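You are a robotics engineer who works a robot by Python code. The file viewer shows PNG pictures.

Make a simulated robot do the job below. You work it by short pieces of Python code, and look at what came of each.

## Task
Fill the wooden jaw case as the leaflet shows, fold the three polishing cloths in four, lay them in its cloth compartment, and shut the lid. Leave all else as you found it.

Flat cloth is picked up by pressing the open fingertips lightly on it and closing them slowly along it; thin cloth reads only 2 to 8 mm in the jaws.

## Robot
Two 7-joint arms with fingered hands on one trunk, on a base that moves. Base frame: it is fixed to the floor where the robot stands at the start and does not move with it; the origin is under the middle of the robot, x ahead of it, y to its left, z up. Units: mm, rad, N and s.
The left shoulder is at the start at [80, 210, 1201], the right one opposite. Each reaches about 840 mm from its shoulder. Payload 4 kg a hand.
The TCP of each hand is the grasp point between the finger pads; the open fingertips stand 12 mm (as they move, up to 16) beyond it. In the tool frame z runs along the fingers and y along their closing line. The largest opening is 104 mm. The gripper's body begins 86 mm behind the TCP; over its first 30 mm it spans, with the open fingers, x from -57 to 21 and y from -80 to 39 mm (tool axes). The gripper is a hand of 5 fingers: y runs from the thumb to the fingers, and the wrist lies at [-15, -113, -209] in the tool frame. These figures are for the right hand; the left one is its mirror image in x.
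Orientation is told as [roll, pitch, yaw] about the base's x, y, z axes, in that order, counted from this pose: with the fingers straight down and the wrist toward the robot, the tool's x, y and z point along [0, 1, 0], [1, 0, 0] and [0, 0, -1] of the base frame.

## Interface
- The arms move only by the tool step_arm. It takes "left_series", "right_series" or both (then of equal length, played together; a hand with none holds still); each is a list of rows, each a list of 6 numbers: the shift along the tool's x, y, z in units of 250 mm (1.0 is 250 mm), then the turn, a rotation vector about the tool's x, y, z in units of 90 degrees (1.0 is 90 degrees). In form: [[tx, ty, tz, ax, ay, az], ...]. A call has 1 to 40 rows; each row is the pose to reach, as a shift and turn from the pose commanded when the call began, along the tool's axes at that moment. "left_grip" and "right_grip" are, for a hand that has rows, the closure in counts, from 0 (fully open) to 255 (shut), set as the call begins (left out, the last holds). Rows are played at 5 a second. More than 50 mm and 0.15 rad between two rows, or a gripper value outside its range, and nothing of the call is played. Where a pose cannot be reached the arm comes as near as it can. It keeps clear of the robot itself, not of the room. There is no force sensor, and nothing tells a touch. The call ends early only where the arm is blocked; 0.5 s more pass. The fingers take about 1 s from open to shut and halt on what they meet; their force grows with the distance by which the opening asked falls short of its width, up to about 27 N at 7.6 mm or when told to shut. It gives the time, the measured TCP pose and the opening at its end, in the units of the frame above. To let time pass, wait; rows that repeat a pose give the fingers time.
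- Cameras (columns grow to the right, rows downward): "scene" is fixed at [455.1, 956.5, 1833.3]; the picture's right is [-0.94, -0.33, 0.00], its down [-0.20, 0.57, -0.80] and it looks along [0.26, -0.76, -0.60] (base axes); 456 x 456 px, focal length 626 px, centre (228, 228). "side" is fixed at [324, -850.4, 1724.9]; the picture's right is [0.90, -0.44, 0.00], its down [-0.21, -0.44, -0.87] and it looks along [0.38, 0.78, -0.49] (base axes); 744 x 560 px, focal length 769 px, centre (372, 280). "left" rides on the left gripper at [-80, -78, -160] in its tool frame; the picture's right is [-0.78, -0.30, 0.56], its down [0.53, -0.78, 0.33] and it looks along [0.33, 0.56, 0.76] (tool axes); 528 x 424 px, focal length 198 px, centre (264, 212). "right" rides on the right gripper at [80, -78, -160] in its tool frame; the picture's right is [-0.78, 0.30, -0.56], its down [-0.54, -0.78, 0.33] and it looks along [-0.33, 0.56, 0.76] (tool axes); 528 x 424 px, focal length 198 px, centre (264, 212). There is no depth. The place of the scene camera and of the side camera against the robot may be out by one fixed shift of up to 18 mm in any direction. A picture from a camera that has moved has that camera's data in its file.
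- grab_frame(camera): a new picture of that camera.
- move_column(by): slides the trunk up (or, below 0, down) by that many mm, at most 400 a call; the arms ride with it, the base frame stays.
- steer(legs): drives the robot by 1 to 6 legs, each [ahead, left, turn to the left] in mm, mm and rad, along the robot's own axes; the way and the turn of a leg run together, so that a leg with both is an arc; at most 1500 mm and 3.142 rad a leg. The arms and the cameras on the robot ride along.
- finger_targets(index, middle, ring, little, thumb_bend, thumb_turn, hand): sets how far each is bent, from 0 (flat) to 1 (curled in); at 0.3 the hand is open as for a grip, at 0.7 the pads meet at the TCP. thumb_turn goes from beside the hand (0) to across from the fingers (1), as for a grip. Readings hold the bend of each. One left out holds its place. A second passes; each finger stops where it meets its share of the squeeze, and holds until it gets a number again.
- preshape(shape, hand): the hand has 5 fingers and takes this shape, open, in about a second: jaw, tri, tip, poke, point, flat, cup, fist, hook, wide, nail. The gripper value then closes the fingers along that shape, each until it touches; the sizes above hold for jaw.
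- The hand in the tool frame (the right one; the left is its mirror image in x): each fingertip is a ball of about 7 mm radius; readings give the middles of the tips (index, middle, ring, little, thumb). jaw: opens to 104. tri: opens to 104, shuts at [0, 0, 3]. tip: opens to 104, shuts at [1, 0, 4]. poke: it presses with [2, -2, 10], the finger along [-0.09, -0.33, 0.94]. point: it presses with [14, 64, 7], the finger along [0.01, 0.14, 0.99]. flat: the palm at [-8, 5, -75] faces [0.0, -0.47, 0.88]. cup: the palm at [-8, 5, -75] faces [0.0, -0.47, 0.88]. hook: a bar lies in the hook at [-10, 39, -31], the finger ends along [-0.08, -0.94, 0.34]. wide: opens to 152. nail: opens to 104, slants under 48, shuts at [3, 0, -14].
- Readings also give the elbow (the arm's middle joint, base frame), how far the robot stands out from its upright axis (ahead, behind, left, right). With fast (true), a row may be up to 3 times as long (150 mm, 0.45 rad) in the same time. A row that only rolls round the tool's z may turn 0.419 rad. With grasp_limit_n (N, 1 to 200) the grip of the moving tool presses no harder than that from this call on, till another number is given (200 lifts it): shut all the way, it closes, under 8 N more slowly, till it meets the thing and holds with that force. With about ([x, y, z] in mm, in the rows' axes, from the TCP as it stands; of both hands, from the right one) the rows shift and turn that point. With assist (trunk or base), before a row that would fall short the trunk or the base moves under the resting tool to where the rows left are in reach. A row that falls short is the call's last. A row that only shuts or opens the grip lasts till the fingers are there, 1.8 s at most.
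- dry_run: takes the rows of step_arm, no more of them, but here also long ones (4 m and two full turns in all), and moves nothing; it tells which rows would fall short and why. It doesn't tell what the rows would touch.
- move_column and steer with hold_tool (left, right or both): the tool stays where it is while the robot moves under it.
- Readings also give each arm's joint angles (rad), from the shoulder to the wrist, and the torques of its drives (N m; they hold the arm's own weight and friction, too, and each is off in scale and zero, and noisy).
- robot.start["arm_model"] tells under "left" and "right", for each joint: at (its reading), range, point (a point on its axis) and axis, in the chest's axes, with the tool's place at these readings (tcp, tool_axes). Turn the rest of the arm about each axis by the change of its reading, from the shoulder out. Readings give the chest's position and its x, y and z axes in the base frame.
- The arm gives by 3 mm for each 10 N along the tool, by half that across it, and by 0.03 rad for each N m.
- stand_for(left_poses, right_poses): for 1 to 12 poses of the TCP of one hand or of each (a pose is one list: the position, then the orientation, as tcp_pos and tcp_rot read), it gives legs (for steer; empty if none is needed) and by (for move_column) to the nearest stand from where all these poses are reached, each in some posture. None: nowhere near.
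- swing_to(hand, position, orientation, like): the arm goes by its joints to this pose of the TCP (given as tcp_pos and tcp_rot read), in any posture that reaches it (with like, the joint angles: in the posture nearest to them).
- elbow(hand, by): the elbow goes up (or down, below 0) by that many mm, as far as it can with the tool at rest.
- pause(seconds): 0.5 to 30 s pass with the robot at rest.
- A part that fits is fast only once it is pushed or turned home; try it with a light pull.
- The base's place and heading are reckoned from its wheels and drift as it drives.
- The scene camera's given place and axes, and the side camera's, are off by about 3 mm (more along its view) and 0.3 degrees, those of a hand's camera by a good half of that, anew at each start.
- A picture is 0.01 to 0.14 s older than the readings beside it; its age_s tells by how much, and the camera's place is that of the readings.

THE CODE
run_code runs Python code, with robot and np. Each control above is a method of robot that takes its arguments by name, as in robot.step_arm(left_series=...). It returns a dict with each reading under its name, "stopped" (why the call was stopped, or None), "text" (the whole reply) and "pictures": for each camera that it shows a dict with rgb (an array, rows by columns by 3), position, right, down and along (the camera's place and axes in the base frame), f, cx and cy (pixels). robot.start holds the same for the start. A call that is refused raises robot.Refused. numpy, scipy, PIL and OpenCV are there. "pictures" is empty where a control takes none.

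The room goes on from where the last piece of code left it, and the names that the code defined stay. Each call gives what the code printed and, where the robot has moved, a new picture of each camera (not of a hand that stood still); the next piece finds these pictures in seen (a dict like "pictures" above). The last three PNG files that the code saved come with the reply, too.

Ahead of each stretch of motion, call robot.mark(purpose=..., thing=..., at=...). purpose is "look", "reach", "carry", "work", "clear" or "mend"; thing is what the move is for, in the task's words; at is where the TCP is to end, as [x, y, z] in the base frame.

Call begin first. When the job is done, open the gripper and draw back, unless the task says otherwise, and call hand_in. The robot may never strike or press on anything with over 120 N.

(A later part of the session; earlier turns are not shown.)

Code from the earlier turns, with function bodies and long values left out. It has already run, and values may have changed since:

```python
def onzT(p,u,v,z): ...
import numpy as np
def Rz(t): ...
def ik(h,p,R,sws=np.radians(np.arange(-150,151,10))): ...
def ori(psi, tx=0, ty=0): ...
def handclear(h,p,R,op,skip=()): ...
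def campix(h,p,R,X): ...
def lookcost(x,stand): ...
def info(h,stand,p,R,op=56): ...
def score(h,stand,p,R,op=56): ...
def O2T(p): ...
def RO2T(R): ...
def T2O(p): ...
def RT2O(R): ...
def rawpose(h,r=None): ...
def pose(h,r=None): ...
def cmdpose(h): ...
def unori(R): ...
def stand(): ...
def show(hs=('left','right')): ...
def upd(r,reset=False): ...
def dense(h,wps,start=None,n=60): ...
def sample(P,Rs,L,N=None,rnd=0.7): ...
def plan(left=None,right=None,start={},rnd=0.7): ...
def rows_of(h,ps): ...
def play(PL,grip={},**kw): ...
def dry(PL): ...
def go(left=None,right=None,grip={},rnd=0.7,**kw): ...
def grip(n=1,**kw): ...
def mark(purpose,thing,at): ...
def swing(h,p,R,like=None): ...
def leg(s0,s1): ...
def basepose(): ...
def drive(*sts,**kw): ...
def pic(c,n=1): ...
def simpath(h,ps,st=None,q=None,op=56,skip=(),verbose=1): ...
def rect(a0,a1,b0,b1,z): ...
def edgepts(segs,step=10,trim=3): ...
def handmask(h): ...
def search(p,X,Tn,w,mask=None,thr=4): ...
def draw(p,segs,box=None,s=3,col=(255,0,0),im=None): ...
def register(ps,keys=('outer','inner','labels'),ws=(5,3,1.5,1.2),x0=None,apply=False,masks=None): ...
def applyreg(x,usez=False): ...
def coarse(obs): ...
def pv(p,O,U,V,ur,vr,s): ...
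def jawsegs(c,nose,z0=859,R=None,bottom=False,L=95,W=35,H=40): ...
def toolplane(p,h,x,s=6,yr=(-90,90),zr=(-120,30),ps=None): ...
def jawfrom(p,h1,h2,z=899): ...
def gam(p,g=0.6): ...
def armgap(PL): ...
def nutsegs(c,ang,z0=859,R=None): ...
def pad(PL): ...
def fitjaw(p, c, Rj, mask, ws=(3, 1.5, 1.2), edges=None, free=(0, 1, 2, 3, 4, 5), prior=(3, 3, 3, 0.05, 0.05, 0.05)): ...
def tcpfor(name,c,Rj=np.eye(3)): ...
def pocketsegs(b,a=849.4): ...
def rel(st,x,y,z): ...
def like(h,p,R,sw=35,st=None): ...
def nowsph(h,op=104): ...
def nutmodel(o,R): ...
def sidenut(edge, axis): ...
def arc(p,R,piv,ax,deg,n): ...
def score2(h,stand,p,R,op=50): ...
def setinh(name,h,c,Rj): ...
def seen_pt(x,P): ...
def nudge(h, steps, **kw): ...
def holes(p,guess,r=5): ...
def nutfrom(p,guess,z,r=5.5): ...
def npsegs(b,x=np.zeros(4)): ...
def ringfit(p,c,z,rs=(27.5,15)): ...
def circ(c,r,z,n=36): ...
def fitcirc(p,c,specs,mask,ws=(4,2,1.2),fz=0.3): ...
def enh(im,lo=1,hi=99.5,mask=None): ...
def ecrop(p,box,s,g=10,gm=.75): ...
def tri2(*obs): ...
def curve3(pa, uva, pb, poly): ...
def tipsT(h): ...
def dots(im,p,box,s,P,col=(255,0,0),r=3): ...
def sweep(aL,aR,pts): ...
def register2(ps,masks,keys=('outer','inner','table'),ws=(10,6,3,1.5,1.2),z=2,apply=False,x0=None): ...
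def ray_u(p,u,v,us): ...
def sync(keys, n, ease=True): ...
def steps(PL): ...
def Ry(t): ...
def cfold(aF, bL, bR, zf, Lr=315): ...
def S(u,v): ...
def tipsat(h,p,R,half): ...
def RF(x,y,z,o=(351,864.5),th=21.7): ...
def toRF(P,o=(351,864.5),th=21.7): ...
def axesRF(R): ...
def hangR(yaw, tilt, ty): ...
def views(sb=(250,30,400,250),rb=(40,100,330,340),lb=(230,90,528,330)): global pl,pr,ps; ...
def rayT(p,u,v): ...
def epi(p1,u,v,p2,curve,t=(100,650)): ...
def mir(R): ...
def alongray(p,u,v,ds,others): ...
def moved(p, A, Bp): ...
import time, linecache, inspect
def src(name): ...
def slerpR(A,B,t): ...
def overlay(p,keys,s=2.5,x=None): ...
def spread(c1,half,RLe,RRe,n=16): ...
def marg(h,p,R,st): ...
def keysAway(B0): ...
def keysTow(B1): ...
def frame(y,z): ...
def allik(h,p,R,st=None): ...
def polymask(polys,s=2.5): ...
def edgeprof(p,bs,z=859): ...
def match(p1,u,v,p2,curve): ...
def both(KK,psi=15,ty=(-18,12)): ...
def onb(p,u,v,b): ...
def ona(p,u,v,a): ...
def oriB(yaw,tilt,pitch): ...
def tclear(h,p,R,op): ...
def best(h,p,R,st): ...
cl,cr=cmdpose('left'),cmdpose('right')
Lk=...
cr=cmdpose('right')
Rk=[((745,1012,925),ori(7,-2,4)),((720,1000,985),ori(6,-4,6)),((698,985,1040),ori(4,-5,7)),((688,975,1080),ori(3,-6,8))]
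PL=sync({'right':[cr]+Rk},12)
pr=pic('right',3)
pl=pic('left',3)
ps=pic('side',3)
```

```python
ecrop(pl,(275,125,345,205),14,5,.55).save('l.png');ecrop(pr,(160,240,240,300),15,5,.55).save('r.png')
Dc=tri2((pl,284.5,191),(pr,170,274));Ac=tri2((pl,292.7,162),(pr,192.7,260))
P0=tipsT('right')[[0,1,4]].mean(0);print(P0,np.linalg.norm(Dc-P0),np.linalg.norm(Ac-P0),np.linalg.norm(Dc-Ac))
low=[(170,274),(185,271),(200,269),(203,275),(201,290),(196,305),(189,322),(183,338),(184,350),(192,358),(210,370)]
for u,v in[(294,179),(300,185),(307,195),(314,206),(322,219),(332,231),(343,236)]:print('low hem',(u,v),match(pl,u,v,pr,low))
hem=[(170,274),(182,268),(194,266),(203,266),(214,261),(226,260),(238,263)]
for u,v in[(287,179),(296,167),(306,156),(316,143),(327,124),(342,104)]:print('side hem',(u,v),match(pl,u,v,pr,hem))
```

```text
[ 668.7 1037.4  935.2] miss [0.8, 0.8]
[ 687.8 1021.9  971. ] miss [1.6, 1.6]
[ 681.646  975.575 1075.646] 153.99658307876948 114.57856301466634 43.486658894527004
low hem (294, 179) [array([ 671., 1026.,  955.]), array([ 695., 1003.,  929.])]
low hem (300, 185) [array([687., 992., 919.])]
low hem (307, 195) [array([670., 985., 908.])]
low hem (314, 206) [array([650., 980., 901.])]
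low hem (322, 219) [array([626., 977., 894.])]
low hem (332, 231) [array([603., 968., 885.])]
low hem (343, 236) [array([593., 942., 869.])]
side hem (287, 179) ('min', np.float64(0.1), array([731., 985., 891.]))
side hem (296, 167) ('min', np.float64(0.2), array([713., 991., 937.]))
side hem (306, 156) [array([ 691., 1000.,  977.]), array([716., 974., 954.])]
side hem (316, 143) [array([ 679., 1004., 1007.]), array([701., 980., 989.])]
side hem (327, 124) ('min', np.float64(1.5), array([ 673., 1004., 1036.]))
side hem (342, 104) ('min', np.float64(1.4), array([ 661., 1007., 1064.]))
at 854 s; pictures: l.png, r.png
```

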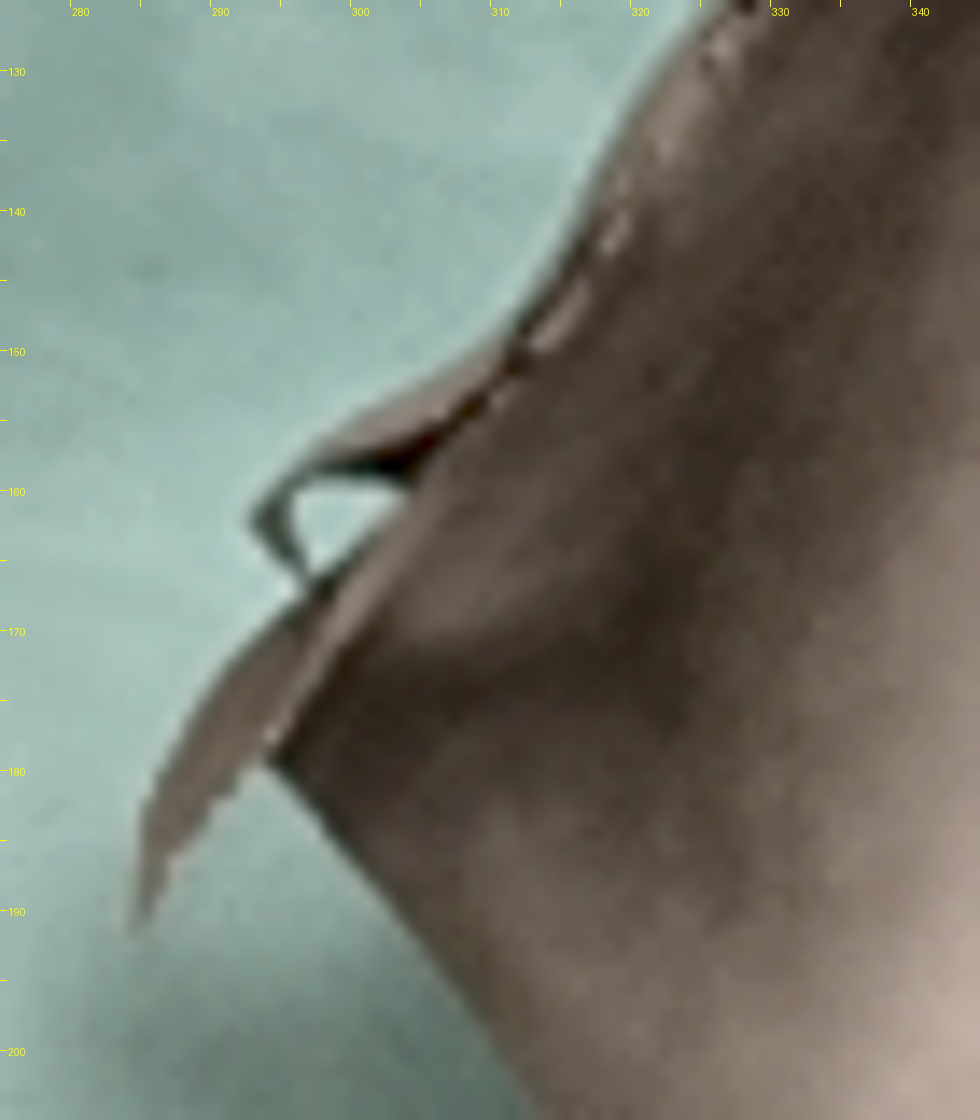

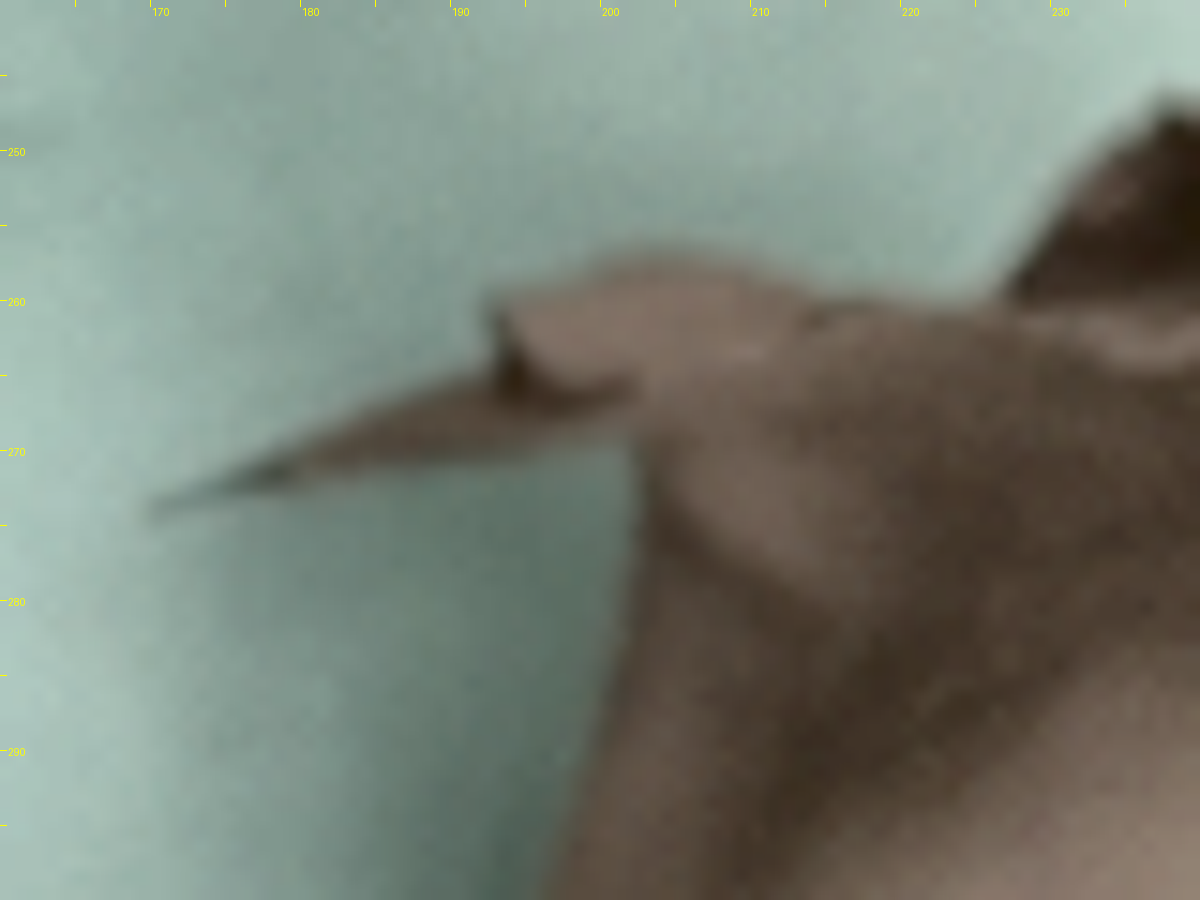

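```python
RL=ori(12,0,-48)
tg=np.array([683,1002,967.])
dirn=np.array([0.2,-0.93,-0.3]);dirn/=np.linalg.norm(dirn)
PL=plan(left=[(tg-dirn*75,RL,.5),(tg,RL,.25)])
PL['right']=[cmdpose('right')]*len(PL['left'])
steps(PL);print(len(PL['left']),armgap(PL));simpath('left',PL['left'],op=40,verbose=1)
print(tipsat('left',tg,RL,20))
```

```text
left max mm 19.5 max rad 0.065
right max mm 0.0 max rad 0.0
14 [150, 136, 121, 106, 92, 79, 72, 67, 64, 61, 60, 59, 60, 60]
left rows 14 clear (25.2, 'wall2', 35, 5) margin (0.29, 1, 0) end sw 78 [ 1.17  1.19 -1.72  1.72  1.05 -0.49  1.22]
[[ 705.444  992.606  967.443]
 [ 702.912 1004.518  953.918]
 [ 664.982  990.573  960.309]]
at 854 s; pictures: none, as the robot has not moved
```

```python
tg=np.array([683,1004,968.])
PL=plan(left=[(tg-dirn*75,RL,.5),(tg,RL,.25)])
mark('mend','brown polishing cloth, take the corners',tg)
play(PL,{'left':160});show(['left']);time.sleep(1)
pr=pic('right',3);pl=pic('left',3)
ecrop(pl,(220,130,380,310),6.5,10,.55).save('l.png');ecrop(pr,(140,210,280,330),8,10,.55).save('r.png')
```

```text
left joints allow a turn about the tool's z of: [0.175, -2.793]
t 856.9 stopped None stand [ 119.7  864.7   -2.  1220.9]
left [ 681.7 1004.9  968.5] [ 12.2   0.3 -48. ] open 39.1 tri q [1.157, 1.292, -1.789, 1.724, 1.066, -0.41, 1.297] elb [ 311. 1336. 1142.]
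at 857 s; pictures: scene, left, side, l.png, r.png
```

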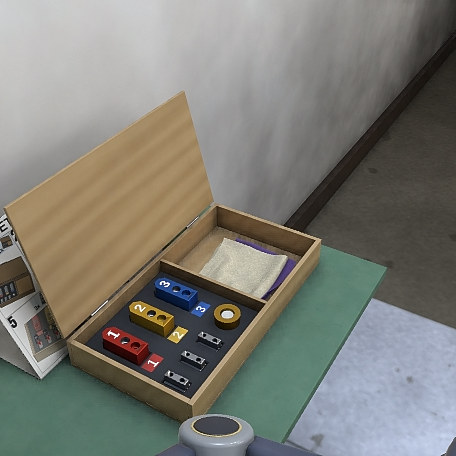

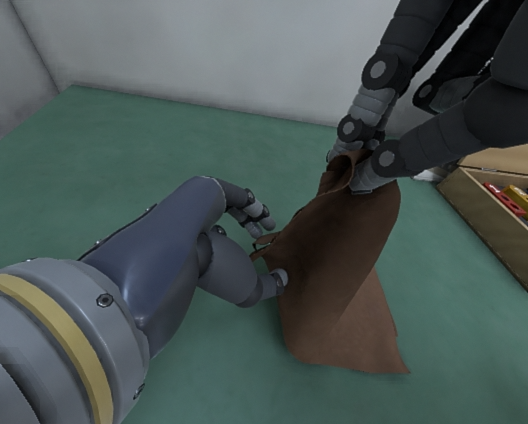

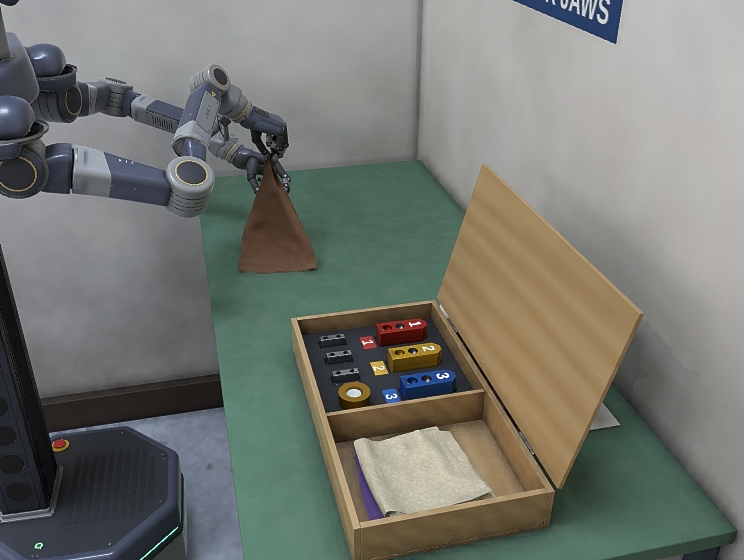

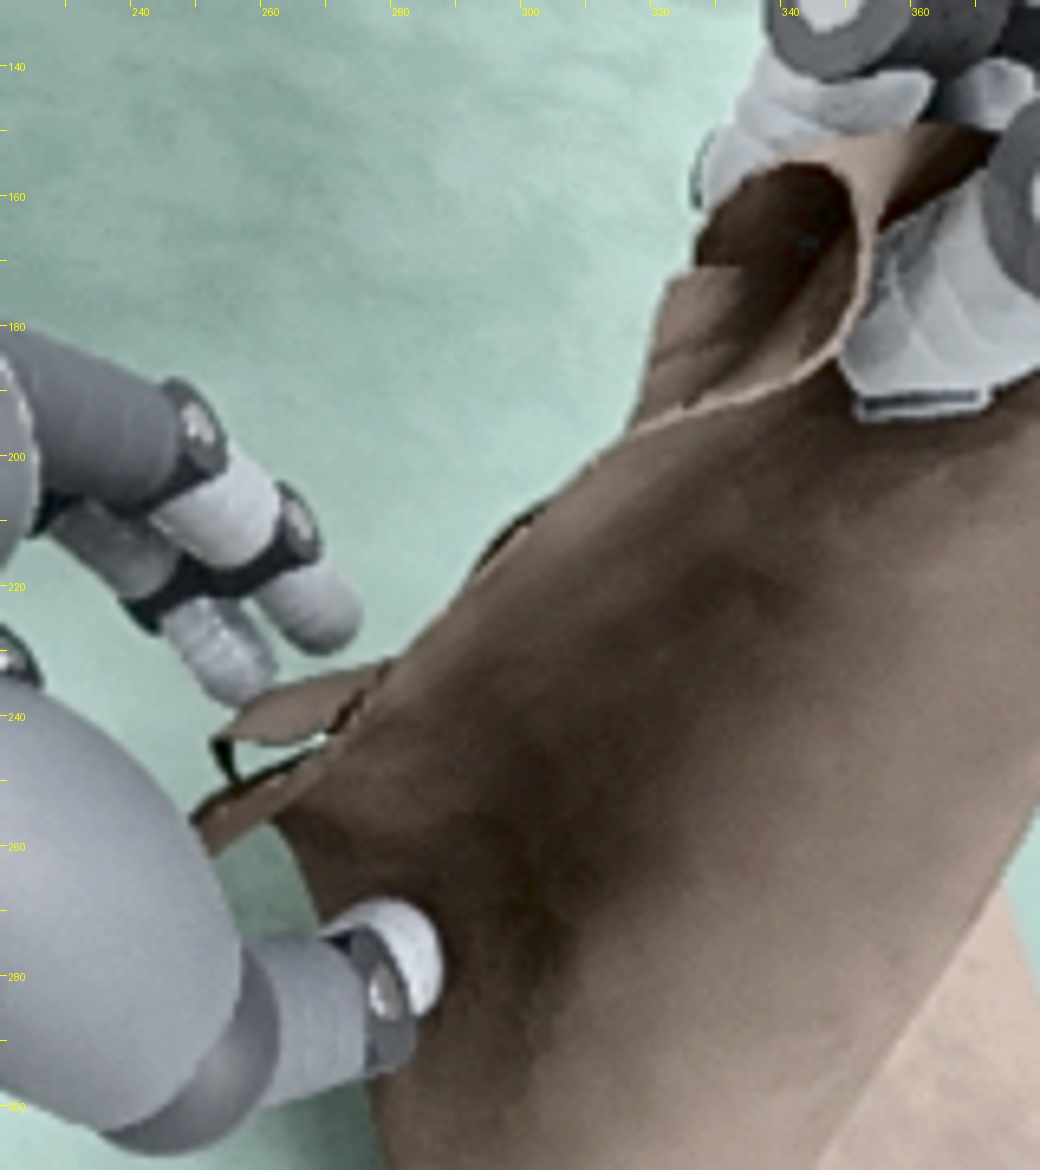

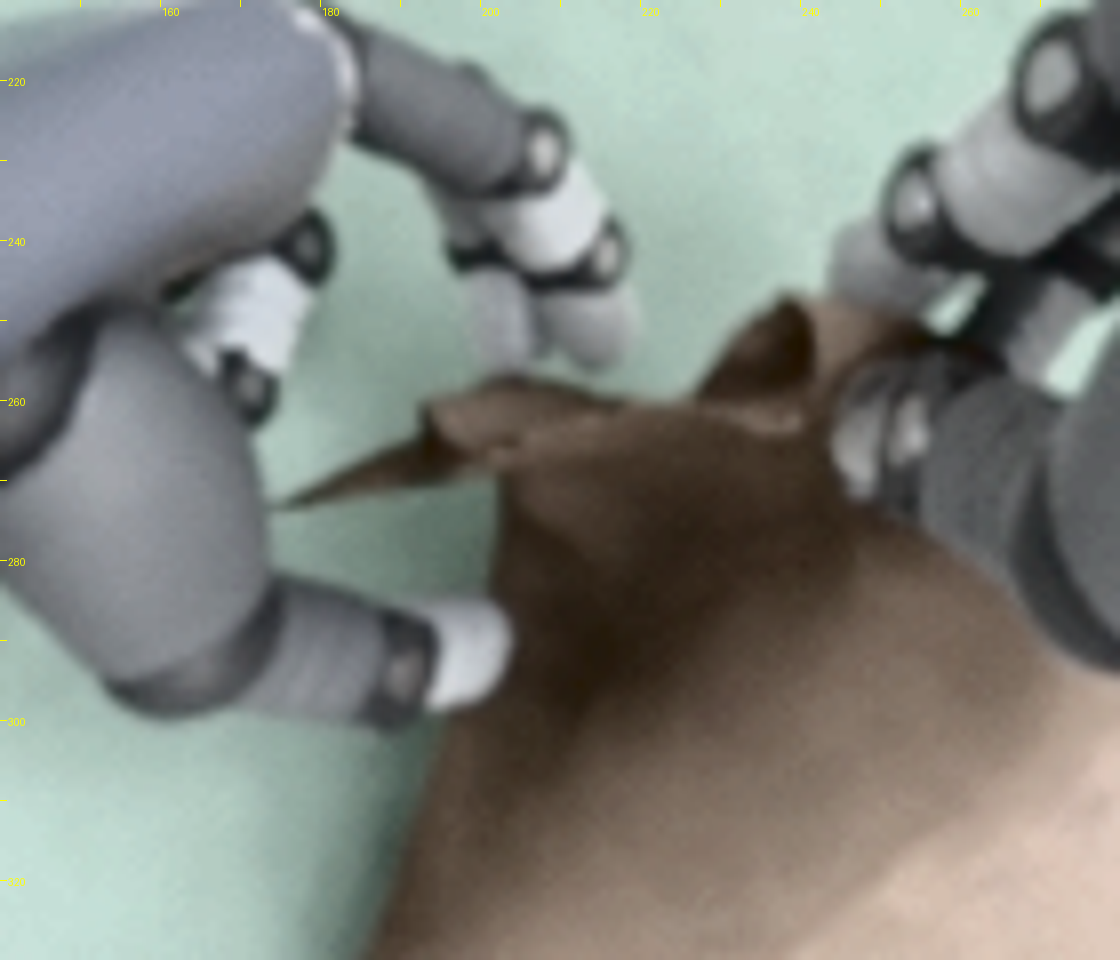

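```python
grip(left=255,n=2,grasp_limit_n=200);print(tipsT('left').round(1))
pr=pic('right',3);pl=pic('left',3)
ecrop(pl,(220,130,380,310),6.5,10,.55).save('l.png');ecrop(pr,(140,210,280,330),8,10,.55).save('r.png')
cl,cr=cmdpose('left'),cmdpose('right');print(np.linalg.norm(cl[0]-cr[0]))
Rk=[((692,1005,1040),ori(6,-5,7)),((697,1045,985),ori(9,-4,6)),((700,1080,925),ori(11,-2,4)),((700,1100,881),ori(12,0,3))]
Lk=[((628,1026,955),ori(10,-8,-42)),((602,1048,935),ori(8,-18,-34)),((595,1070,905),ori(6,-26,-26)),((593,1084,886),ori(5,-30,-22))]
PL=sync({'left':[cl]+Lk,'right':[cr]+Rk},16)
steps(PL);print(armgap(PL),[int(np.linalg.norm(a[0]-b[0])) for a,b in zip(PL['left'],PL['right'])])
for h in PL:simpath(h,PL[h],op=0)
print([onzT(ps,u,v,862).round(0) for u,v in[(238.5,271),(317,268.5)]])
```

```text
left joints allow a turn about the tool's z of: [0.175, -2.793]
t 858.8 stopped None stand [ 119.7  864.7   -2.  1220.9]
left [ 681.7 1004.8  968.6] [ 12.1   0.2 -48.1] open 0.0 tri q [1.159, 1.29, -1.789, 1.724, 1.066, -0.41, 1.297] elb [ 311. 1336. 1142.]
[[ 685.7  996.3  972.5]
 [ 684.  1005.8  959.2]
 [ 662.7 1060.1  987.7]
 [ 659.7 1072.2  982.5]
 [ 670.7  999.4  966. ]]
115.80155439371276
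left max mm 14.7 max rad 0.065
right max mm 23.0 max rad 0.019
[56, 53, 54, 57, 48, 39, 33, 32, 32, 31, 32, 31, 30, 29, 29, 29] [112, 110, 108, 108, 108, 108, 107, 107, 107, 107, 107, 107, 107, 107, 107, 108]
left rows 16 clear (14.1, 'table', 6, 15) margin (0.02, 1, 13) end sw 66 [ 1.8   0.88 -2.28  1.99 -0.54 -0.53  1.75]
right rows 16 clear (10.5, 'table', 3, 15) margin (0.35, 4, 15) end sw 57 [-0.65  1.24 -1.04  0.38  0.5  -0.96  0.93]
[array([572., 832., 862.]), array([751., 801., 862.])]
at 860 s; pictures: scene, left, side, l.png, r.png
```

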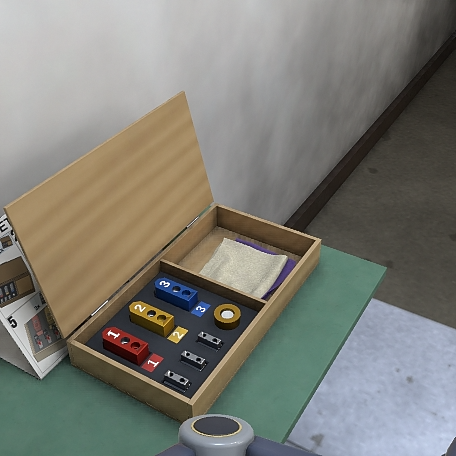

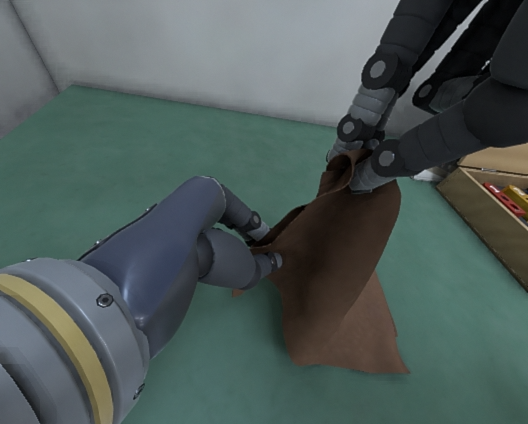

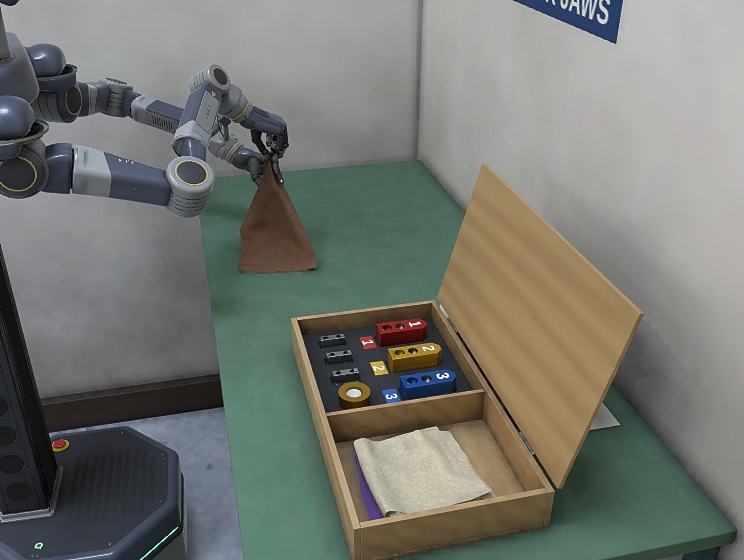

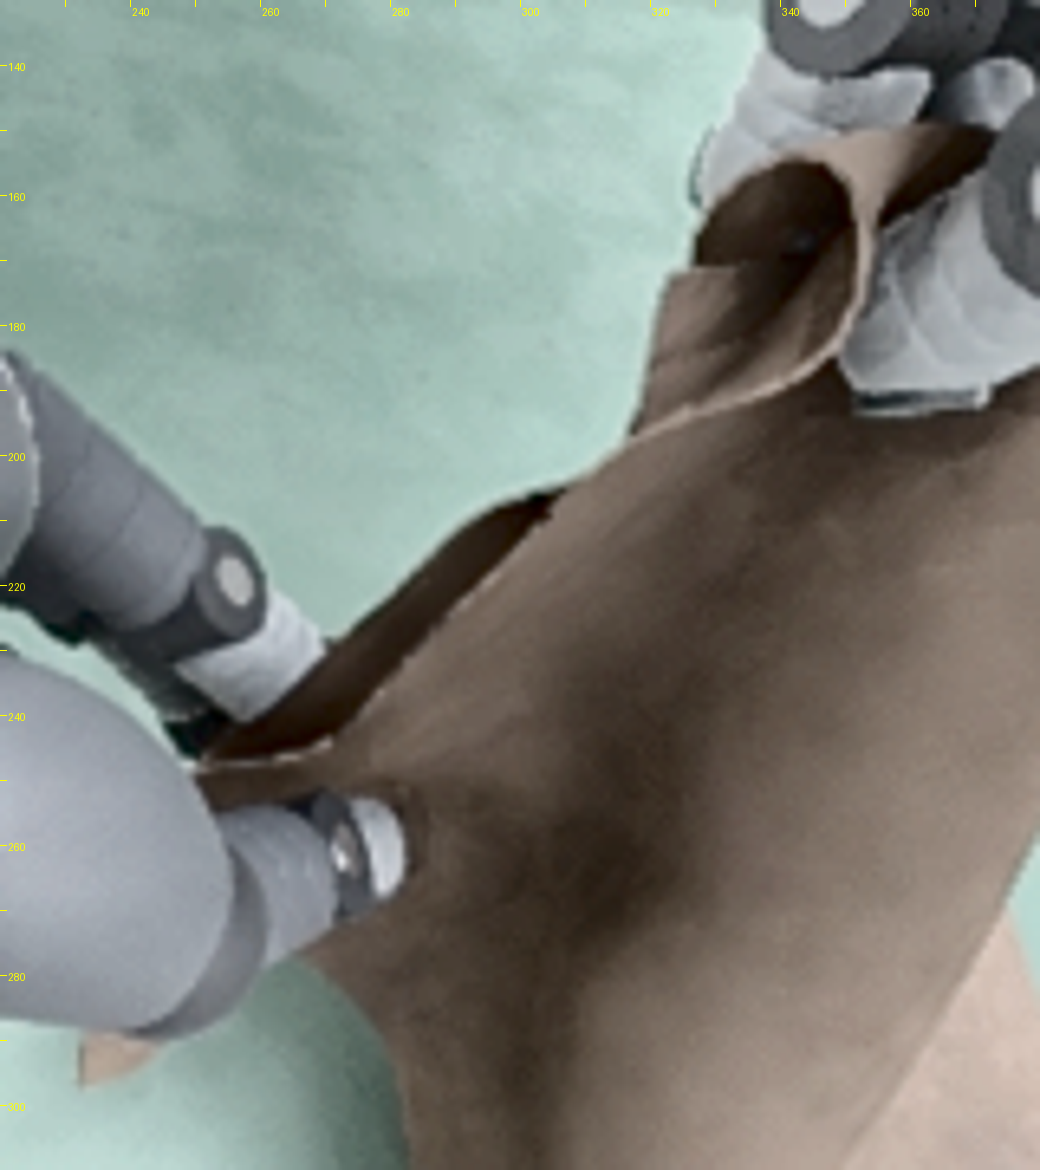

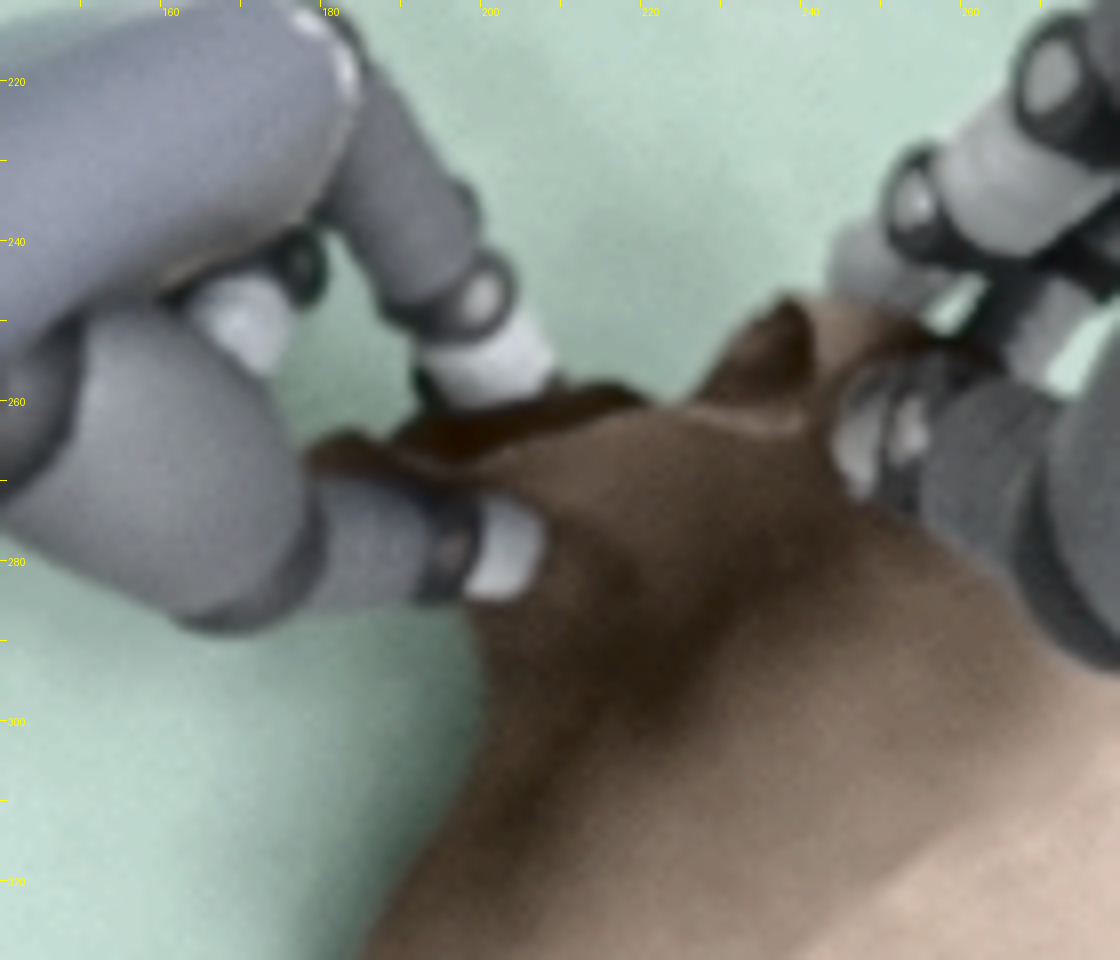

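```python
res=[]
pRe=np.array([705,1092,881.]);RRe=ori(14,0,3);pLe=np.array([600,1074,887.])
for psi in(-20,0,20):
  for tx in(-25,-12,0):
    for ty in(-20,-35,-50,-62):
        R=ori(psi,tx,ty);m,q=best('left',pLe,R,stand())
        if q is None:continue
        g=armgap({'left':[(pLe,R)],'right':[(pRe,RRe)]})[0];res.append((min(m*100,g*1.5),(psi,tx,ty),m,g,handclear('left',pLe,R,30)[0],q))
res.sort(key=lambda r:-r[0])
for r in res[:8]:print(r)
```

```text
(np.float64(35.0), (20, -25, -20), np.float64(0.35), 27, 9.6, array([ 1.52,  0.83, -2.21,  2.03, -0.46, -1.04,  1.8 ]))
(np.float64(35.0), (20, -12, -35), np.float64(0.35), 27, 14.7, array([ 1.44,  1.2 , -2.22,  2.  , -0.2 , -0.68,  2.21]))
(30.0, (0, -25, -20), np.float64(0.31), 20, 9.6, array([ 1.48,  1.18, -2.25,  1.98, -0.44, -0.59,  1.99]))
(np.float64(28.999999999999996), (0, -25, -35), np.float64(0.29), 24, 10.9, array([ 1.58,  1.14, -2.26,  1.89, -0.72, -0.33,  2.42]))
(np.float64(28.000000000000004), (20, -12, -50), np.float64(0.28), 31, 14.3, array([ 1.58,  1.14, -2.28,  1.91, -0.61, -0.41,  2.67]))
(np.float64(26.0), (20, -25, -35), np.float64(0.26), 32, 10.9, array([ 1.6 ,  0.93, -2.31,  2.  , -0.6 , -0.84,  2.22]))
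(24.0, (-20, -25, -50), np.float64(0.25), 16, 12.9, array([ 1.62,  0.99, -2.  ,  1.55,  2.56, -0.49, -0.85]))
(24.0, (0, -12, -35), np.float64(0.28), 16, 14.7, array([ 1.59,  1.09, -2.02,  1.85,  0.9 , -0.32,  0.81]))
at 860 s; pictures: none, as the robot has not moved
```

```python
Rk=[((695,1003,1040),ori(7,-5,7)),((701,1040,985),ori(10,-4,6)),((704,1073,925),ori(13,-2,4)),((705,1092,880),ori(14,0,3))]
Lk=[((632,1022,953),ori(15,-4,-45)),((607,1042,932),ori(18,-9,-40)),((601,1061,903),ori(20,-13,-35)),((600,1073,884),ori(20,-15,-32))]
PL=sync({'left':[cl]+Lk,'right':[cr]+Rk},16)
steps(PL);print(armgap(PL),[int(np.linalg.norm(a[0]-b[0])) for a,b in zip(PL['left'],PL['right'])])
qs={h:simpath(h,PL[h],op=0) for h in PL}
P2=plan(left=[(np.array([596,1085,900.]),Lk[-1][1],.2),((580,1150,935),ori(15,-12,-38),.5)],start={'left':PL['left'][-1]})
P2['right']=[PL['right'][-1]]*len(P2['left']);simpath('left',P2['left'],q=qs['left'],op=30)
print(armgap({h:PL[h]+P2[h] for h in PL})[16:])
dry(PL)
```

```text
left max mm 13.7 max rad 0.048
right max mm 22.5 max rad 0.023
[56, 53, 52, 54, 53, 45, 39, 36, 34, 33, 32, 31, 30, 29, 28, 27] [113, 110, 109, 108, 109, 108, 108, 107, 107, 106, 106, 105, 105, 106, 106, 106]
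left rows 16 clear (11.4, 'table', 3, 15) margin (0.15, 1, 15) end sw 57 [ 1.72  0.79 -2.12  2.01 -0.07 -0.72  1.56]
right rows 16 clear (9.5, 'table', 3, 15) margin (0.38, 4, 15) end sw 57 [-0.61  1.23 -1.05  0.42  0.52 -0.95  0.87]
left rows 8 clear (12.4, 'table', 6, 0) margin (0.14, 1, 6) end sw 99 [ 1.73  1.4  -2.12  2.    0.26 -0.23  1.8 ]
[27, 29, 31, 37, 30, 29, 33, 36]
['every row is in reach']
at 860 s; pictures: scene, side
```

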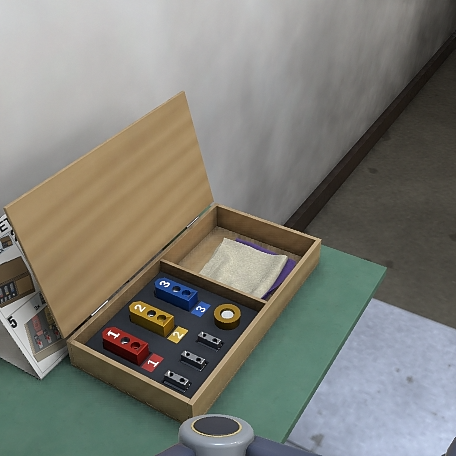

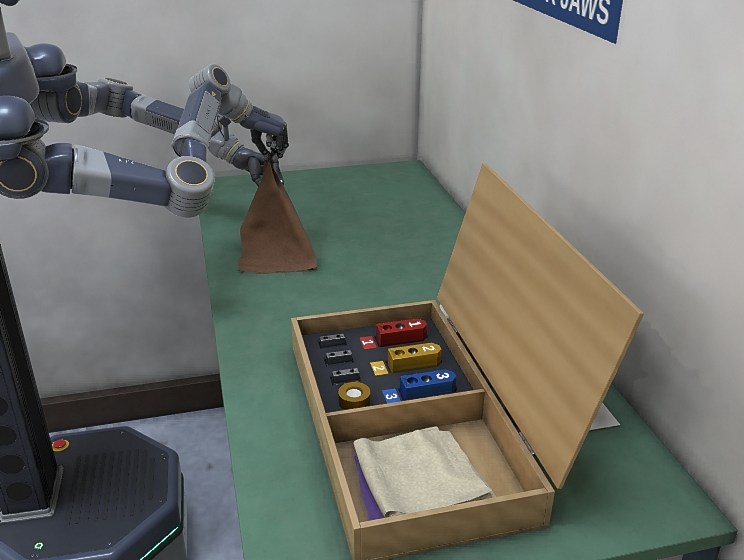

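```python
Rk=[((695,1003,1040),ori(7,-5,7)),((701,1040,985),ori(10,-4,6)),((704,1073,925),ori(12,-2,4)),((705,1090,880),ori(13,0,3))]
Lk=[((634,1030,954),ori(15,-4,-45)),((607,1058,933),ori(18,-8,-41)),((600,1084,903),ori(20,-10,-37)),((599,1100,884),ori(20,-11,-35))]
PL=sync({'left':[cl]+Lk,'right':[cr]+Rk},16)
steps(PL);print(armgap(PL),[int(np.linalg.norm(a[0]-b[0])) for a,b in zip(PL['left'],PL['right'])])
qs={h:simpath(h,PL[h],op=0) for h in PL}
for e,o in[((590,1185,915),(15,-5,-50)),((610,1200,915),(25,-5,-55)),((640,1220,925),(20,-5,-50))]:
    P2=plan(left=[(np.array([597,1125,893.]),Lk[-1][1],.25),(e,ori(*o),.5)],start={'left':PL['left'][-1]})
    P2['right']=[PL['right'][-1]]*len(P2['left']);simpath('left',P2['left'],q=qs['left'],op=30)
    print(armgap({h:PL[h]+P2[h] for h in PL})[16:])
```

```text
left max mm 14.3 max rad 0.041
right max mm 22.6 max rad 0.02
[56, 53, 52, 52, 55, 53, 48, 45, 43, 42, 40, 39, 39, 39, 38, 37] [113, 110, 109, 108, 108, 108, 109, 108, 108, 107, 107, 106, 106, 106, 106, 106]
left rows 16 clear (10.6, 'table', 3, 15) margin (0.1, 1, 15) end sw 63 [ 1.77  0.87 -2.05  1.97  0.25 -0.59  1.35]
right rows 16 clear (9.5, 'table', 3, 15) margin (0.39, 4, 15) end sw 57 [-0.6   1.23 -1.05  0.43  0.51 -0.96  0.9 ]
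left rows 9 clear (13.1, 'table', 6, 0) margin (0.11, 1, 2) end sw 123 [ 1.54  1.58 -2.34  1.68  0.78  0.32  1.61]
[38, 43, 49, 53, 59, 67, 76, 85, 89]
jump at 7 [-0.02  0.06 -0.04 -0.06  0.66  0.13 -0.55]
left rows 10 clear (13.0, 'table', 6, 0) margin (0.11, 1, 0) end sw 114 [ 1.61  1.46 -2.26  1.67  1.03  0.24  1.4 ]
[38, 42, 48, 52, 58, 67, 78, 89, 99, 103]
left rows 9 clear (13.2, 'table', 6, 0) margin (0.11, 1, 2) end sw 123 [ 1.45  1.59 -2.29  1.54  0.8   0.3   1.74]
[38, 43, 50, 50, 57, 64, 72, 86, 92]
at 860 s; pictures: none, as the robot has not moved
```

```python
for oe in[(8,-4,-35),(10,0,-42),(0,-5,-40)]:
    Re=ori(*oe)
    Lk=[(p,slerpR(cl[1],Re,t)) for p,t in zip([(634,1030,954),(607,1058,933),(600,1084,903),(599,1100,884)],[.25,.5,.78,1])]
    PL=sync({'left':[cl]+Lk,'right':[cr]+Rk},16)
    print(oe,armgap(PL)[-6:]);q=simpath('left',PL['left'],op=0)
    P2=plan(left=[(np.array([597,1125,893.]),Re,.25),((590,1175,925),ori(0,-4,-45),.5)],start={'left':PL['left'][-1]})
    P2['right']=[PL['right'][-1]]*len(P2['left']);simpath('left',P2['left'],q=q,op=30)
    print(armgap({h:PL[h]+P2[h] for h in PL})[16:])
```

```text
(8, -4, -35) [34, 34, 33, 32, 31, 31]
left rows 16 clear (9.9, 'table', 3, 15) margin (0.33, 1, 15) end sw 90 [ 1.53  1.23 -2.04  1.82  0.99 -0.33  0.95]
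left rows 8 clear (11.7, 'table', 3, 0) margin (0.0, 3, 6) end sw 141 [ 1.29  1.78 -2.52  1.57  0.73  0.59  1.72]
[33, 38, 43, 44, 49, 57, 62, 65]
(10, 0, -42) [35, 34, 34, 33, 32, 32]
left rows 16 clear (8.9, 'table', 3, 15) margin (0.24, 3, 14) end sw 120 [ 1.32  1.55 -2.32  1.75  1.36  0.1   0.99]
left rows 7 clear (10.0, 'table', 3, 0) margin (0.03, 3, 4) end sw 141 [ 1.29  1.78 -2.52  1.57  0.73  0.59  1.72]
[33, 39, 44, 53, 59, 63, 65]
(0, -5, -40) [33, 31, 30, 30, 30, 29]
left rows 16 clear (9.5, 'table', 3, 15) margin (0.18, 3, 15) end sw 126 [ 1.26  1.59 -2.39  1.7   1.05  0.22  1.25]
left rows 7 clear (11.6, 'table', 3, 0) margin (0.08, 3, 4) end sw 138 [ 1.32  1.76 -2.47  1.57  0.65  0.56  1.77]
[31, 36, 43, 51, 57, 62, 65]
at 860 s; pictures: none, as the robot has not moved
```

```python
def atsw(h,p,R,sws=(60,75,90)):
    st=stand();Rs=Rz(np.radians(st[2]));o=np.array([st[0],st[1],st[3]]);so=ik(h,Rs.T@(np.array(p,float)-o),Rs.T@R,np.radians(sws))
    return [(round(np.degrees(s[1])),s[2].round(2).tolist()) for s in so if s[2][1]>0 and s[2][2]<0 and s[2][5]<0]
Re=ori(10,-4,-33)
for p,R in[((599,1100,884),Re),((597,1125,893),Re),((600,1175,925),ori(0,0,-36)),((610,1175,930),ori(-8,0,-40))]:print(p,atsw('left',p,R))
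Lk=[(p,slerpR(cl[1],Re,t)) for p,t in zip([(634,1030,954),(607,1058,933),(601,1084,903),(600,1102,884)],[.25,.5,.78,1])]
PL=sync({'left':[cl]+Lk,'right':[cr]+Rk},16);print(armgap(PL))
P2=plan(left=[(np.array([598,1127,893.]),Re,.25),((605,1180,925),ori(-4,0,-40),.5)],start={'left':PL['left'][-1]});P2['right']=[PL['right'][-1]]*len(P2['left'])
print(armgap({h:PL[h]+P2[h] for h in PL})[16:])
dry({h:PL[h]+P2[h] for h in PL})
```

```text
(599, 1100, 884) [(60, [1.69, 0.85, -1.81, 1.86, 0.93, -0.7, 0.63]), (75, [1.61, 1.05, -1.93, 1.86, 0.91, -0.54, 0.85]), (90, [1.52, 1.24, -2.05, 1.86, 0.78, -0.38, 1.17])]
(597, 1125, 893) [(60, [1.73, 0.86, -1.76, 1.84, 1.05, -0.74, 0.51]), (75, [1.66, 1.07, -1.88, 1.84, 1.08, -0.56, 0.68]), (90, [1.58, 1.26, -2.01, 1.84, 1.03, -0.38, 0.91])]
(600, 1175, 925) [(60, [1.6, 0.96, -1.47, 1.59, 1.57, -1.02, 0.03]), (75, [1.6, 1.14, -1.66, 1.59, 1.77, -0.84, 0.01]), (90, [1.57, 1.33, -1.83, 1.59, 2.01, -0.66, -0.08])]
(610, 1175, 930) [(60, [1.48, 0.98, -1.39, 1.41, 1.75, -1.13, -0.16]), (75, [1.49, 1.15, -1.6, 1.41, 1.98, -0.97, -0.22]), (90, [1.47, 1.32, -1.79, 1.41, 2.25, -0.83, -0.33])]
[56, 52, 49, 47, 46, 45, 43, 39, 37, 35, 34, 33, 33, 32, 32, 32]
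[33, 39, 40, 40, 42, 47, 54, 61, 64]
['every row is in reach']
at 860 s; pictures: scene, side
```

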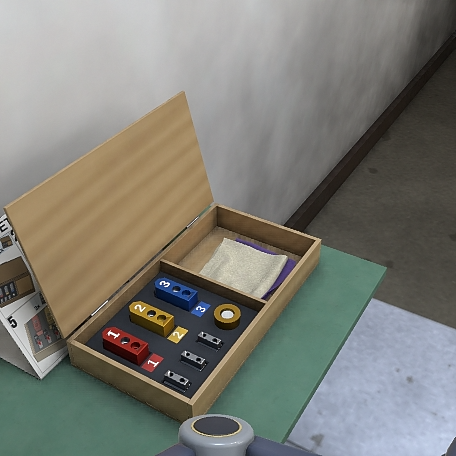

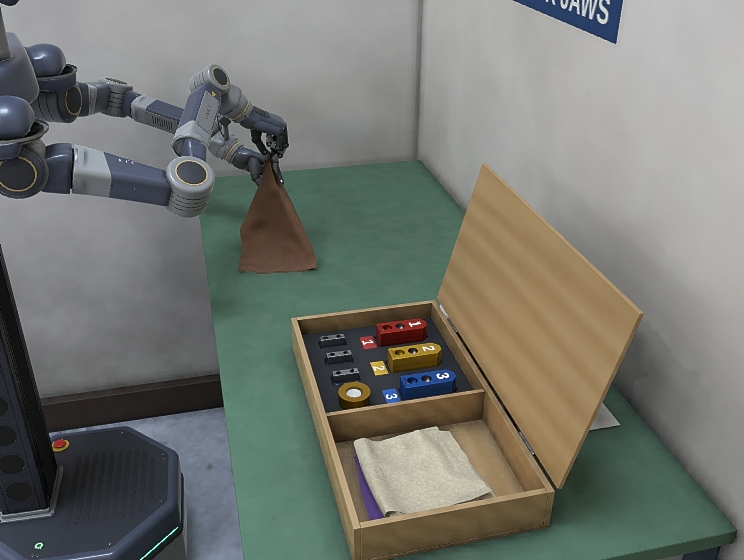

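```python
mark('mend','brown polishing cloth, lay the end flat to even the layers',(705,1090,880))
play(PL);show();time.sleep(1.5)
pr=pic('right',3);pl=pic('left',3);ps=pic('side',3)
ecrop(pl,(220,100,480,330),4.5,10,.6).save('l.png');ecrop(pr,(100,200,400,424),4.2).save('r.png');ecrop(ps,(200,160,350,300),7).save('s.png')
```

```text
left joints allow a turn about the tool's z of: [3.84, -2.618] | right joints allow a turn about the tool's z of: [0.349, -0.873]
t 863.2 stopped None stand [ 119.2  865.5   -2.  1221.2]
left [ 600.6 1104.3  883.4] [ 10.5  -3.7 -32.7] open 0.0 tri q [1.515, 1.246, -2.037, 1.848, 0.798, -0.384, 1.159] elb [ 214. 1357. 1133.]
right [ 698.9 1090.8  879.6] [13.   0.3  3.3] open 0.0 tri q [-0.59, 1.234, -1.114, 0.452, 0.56, -0.967, 0.922] elb [ 437.  783. 1114.]
at 864 s; pictures: scene, right, left, side, l.png, r.png, s.png
```

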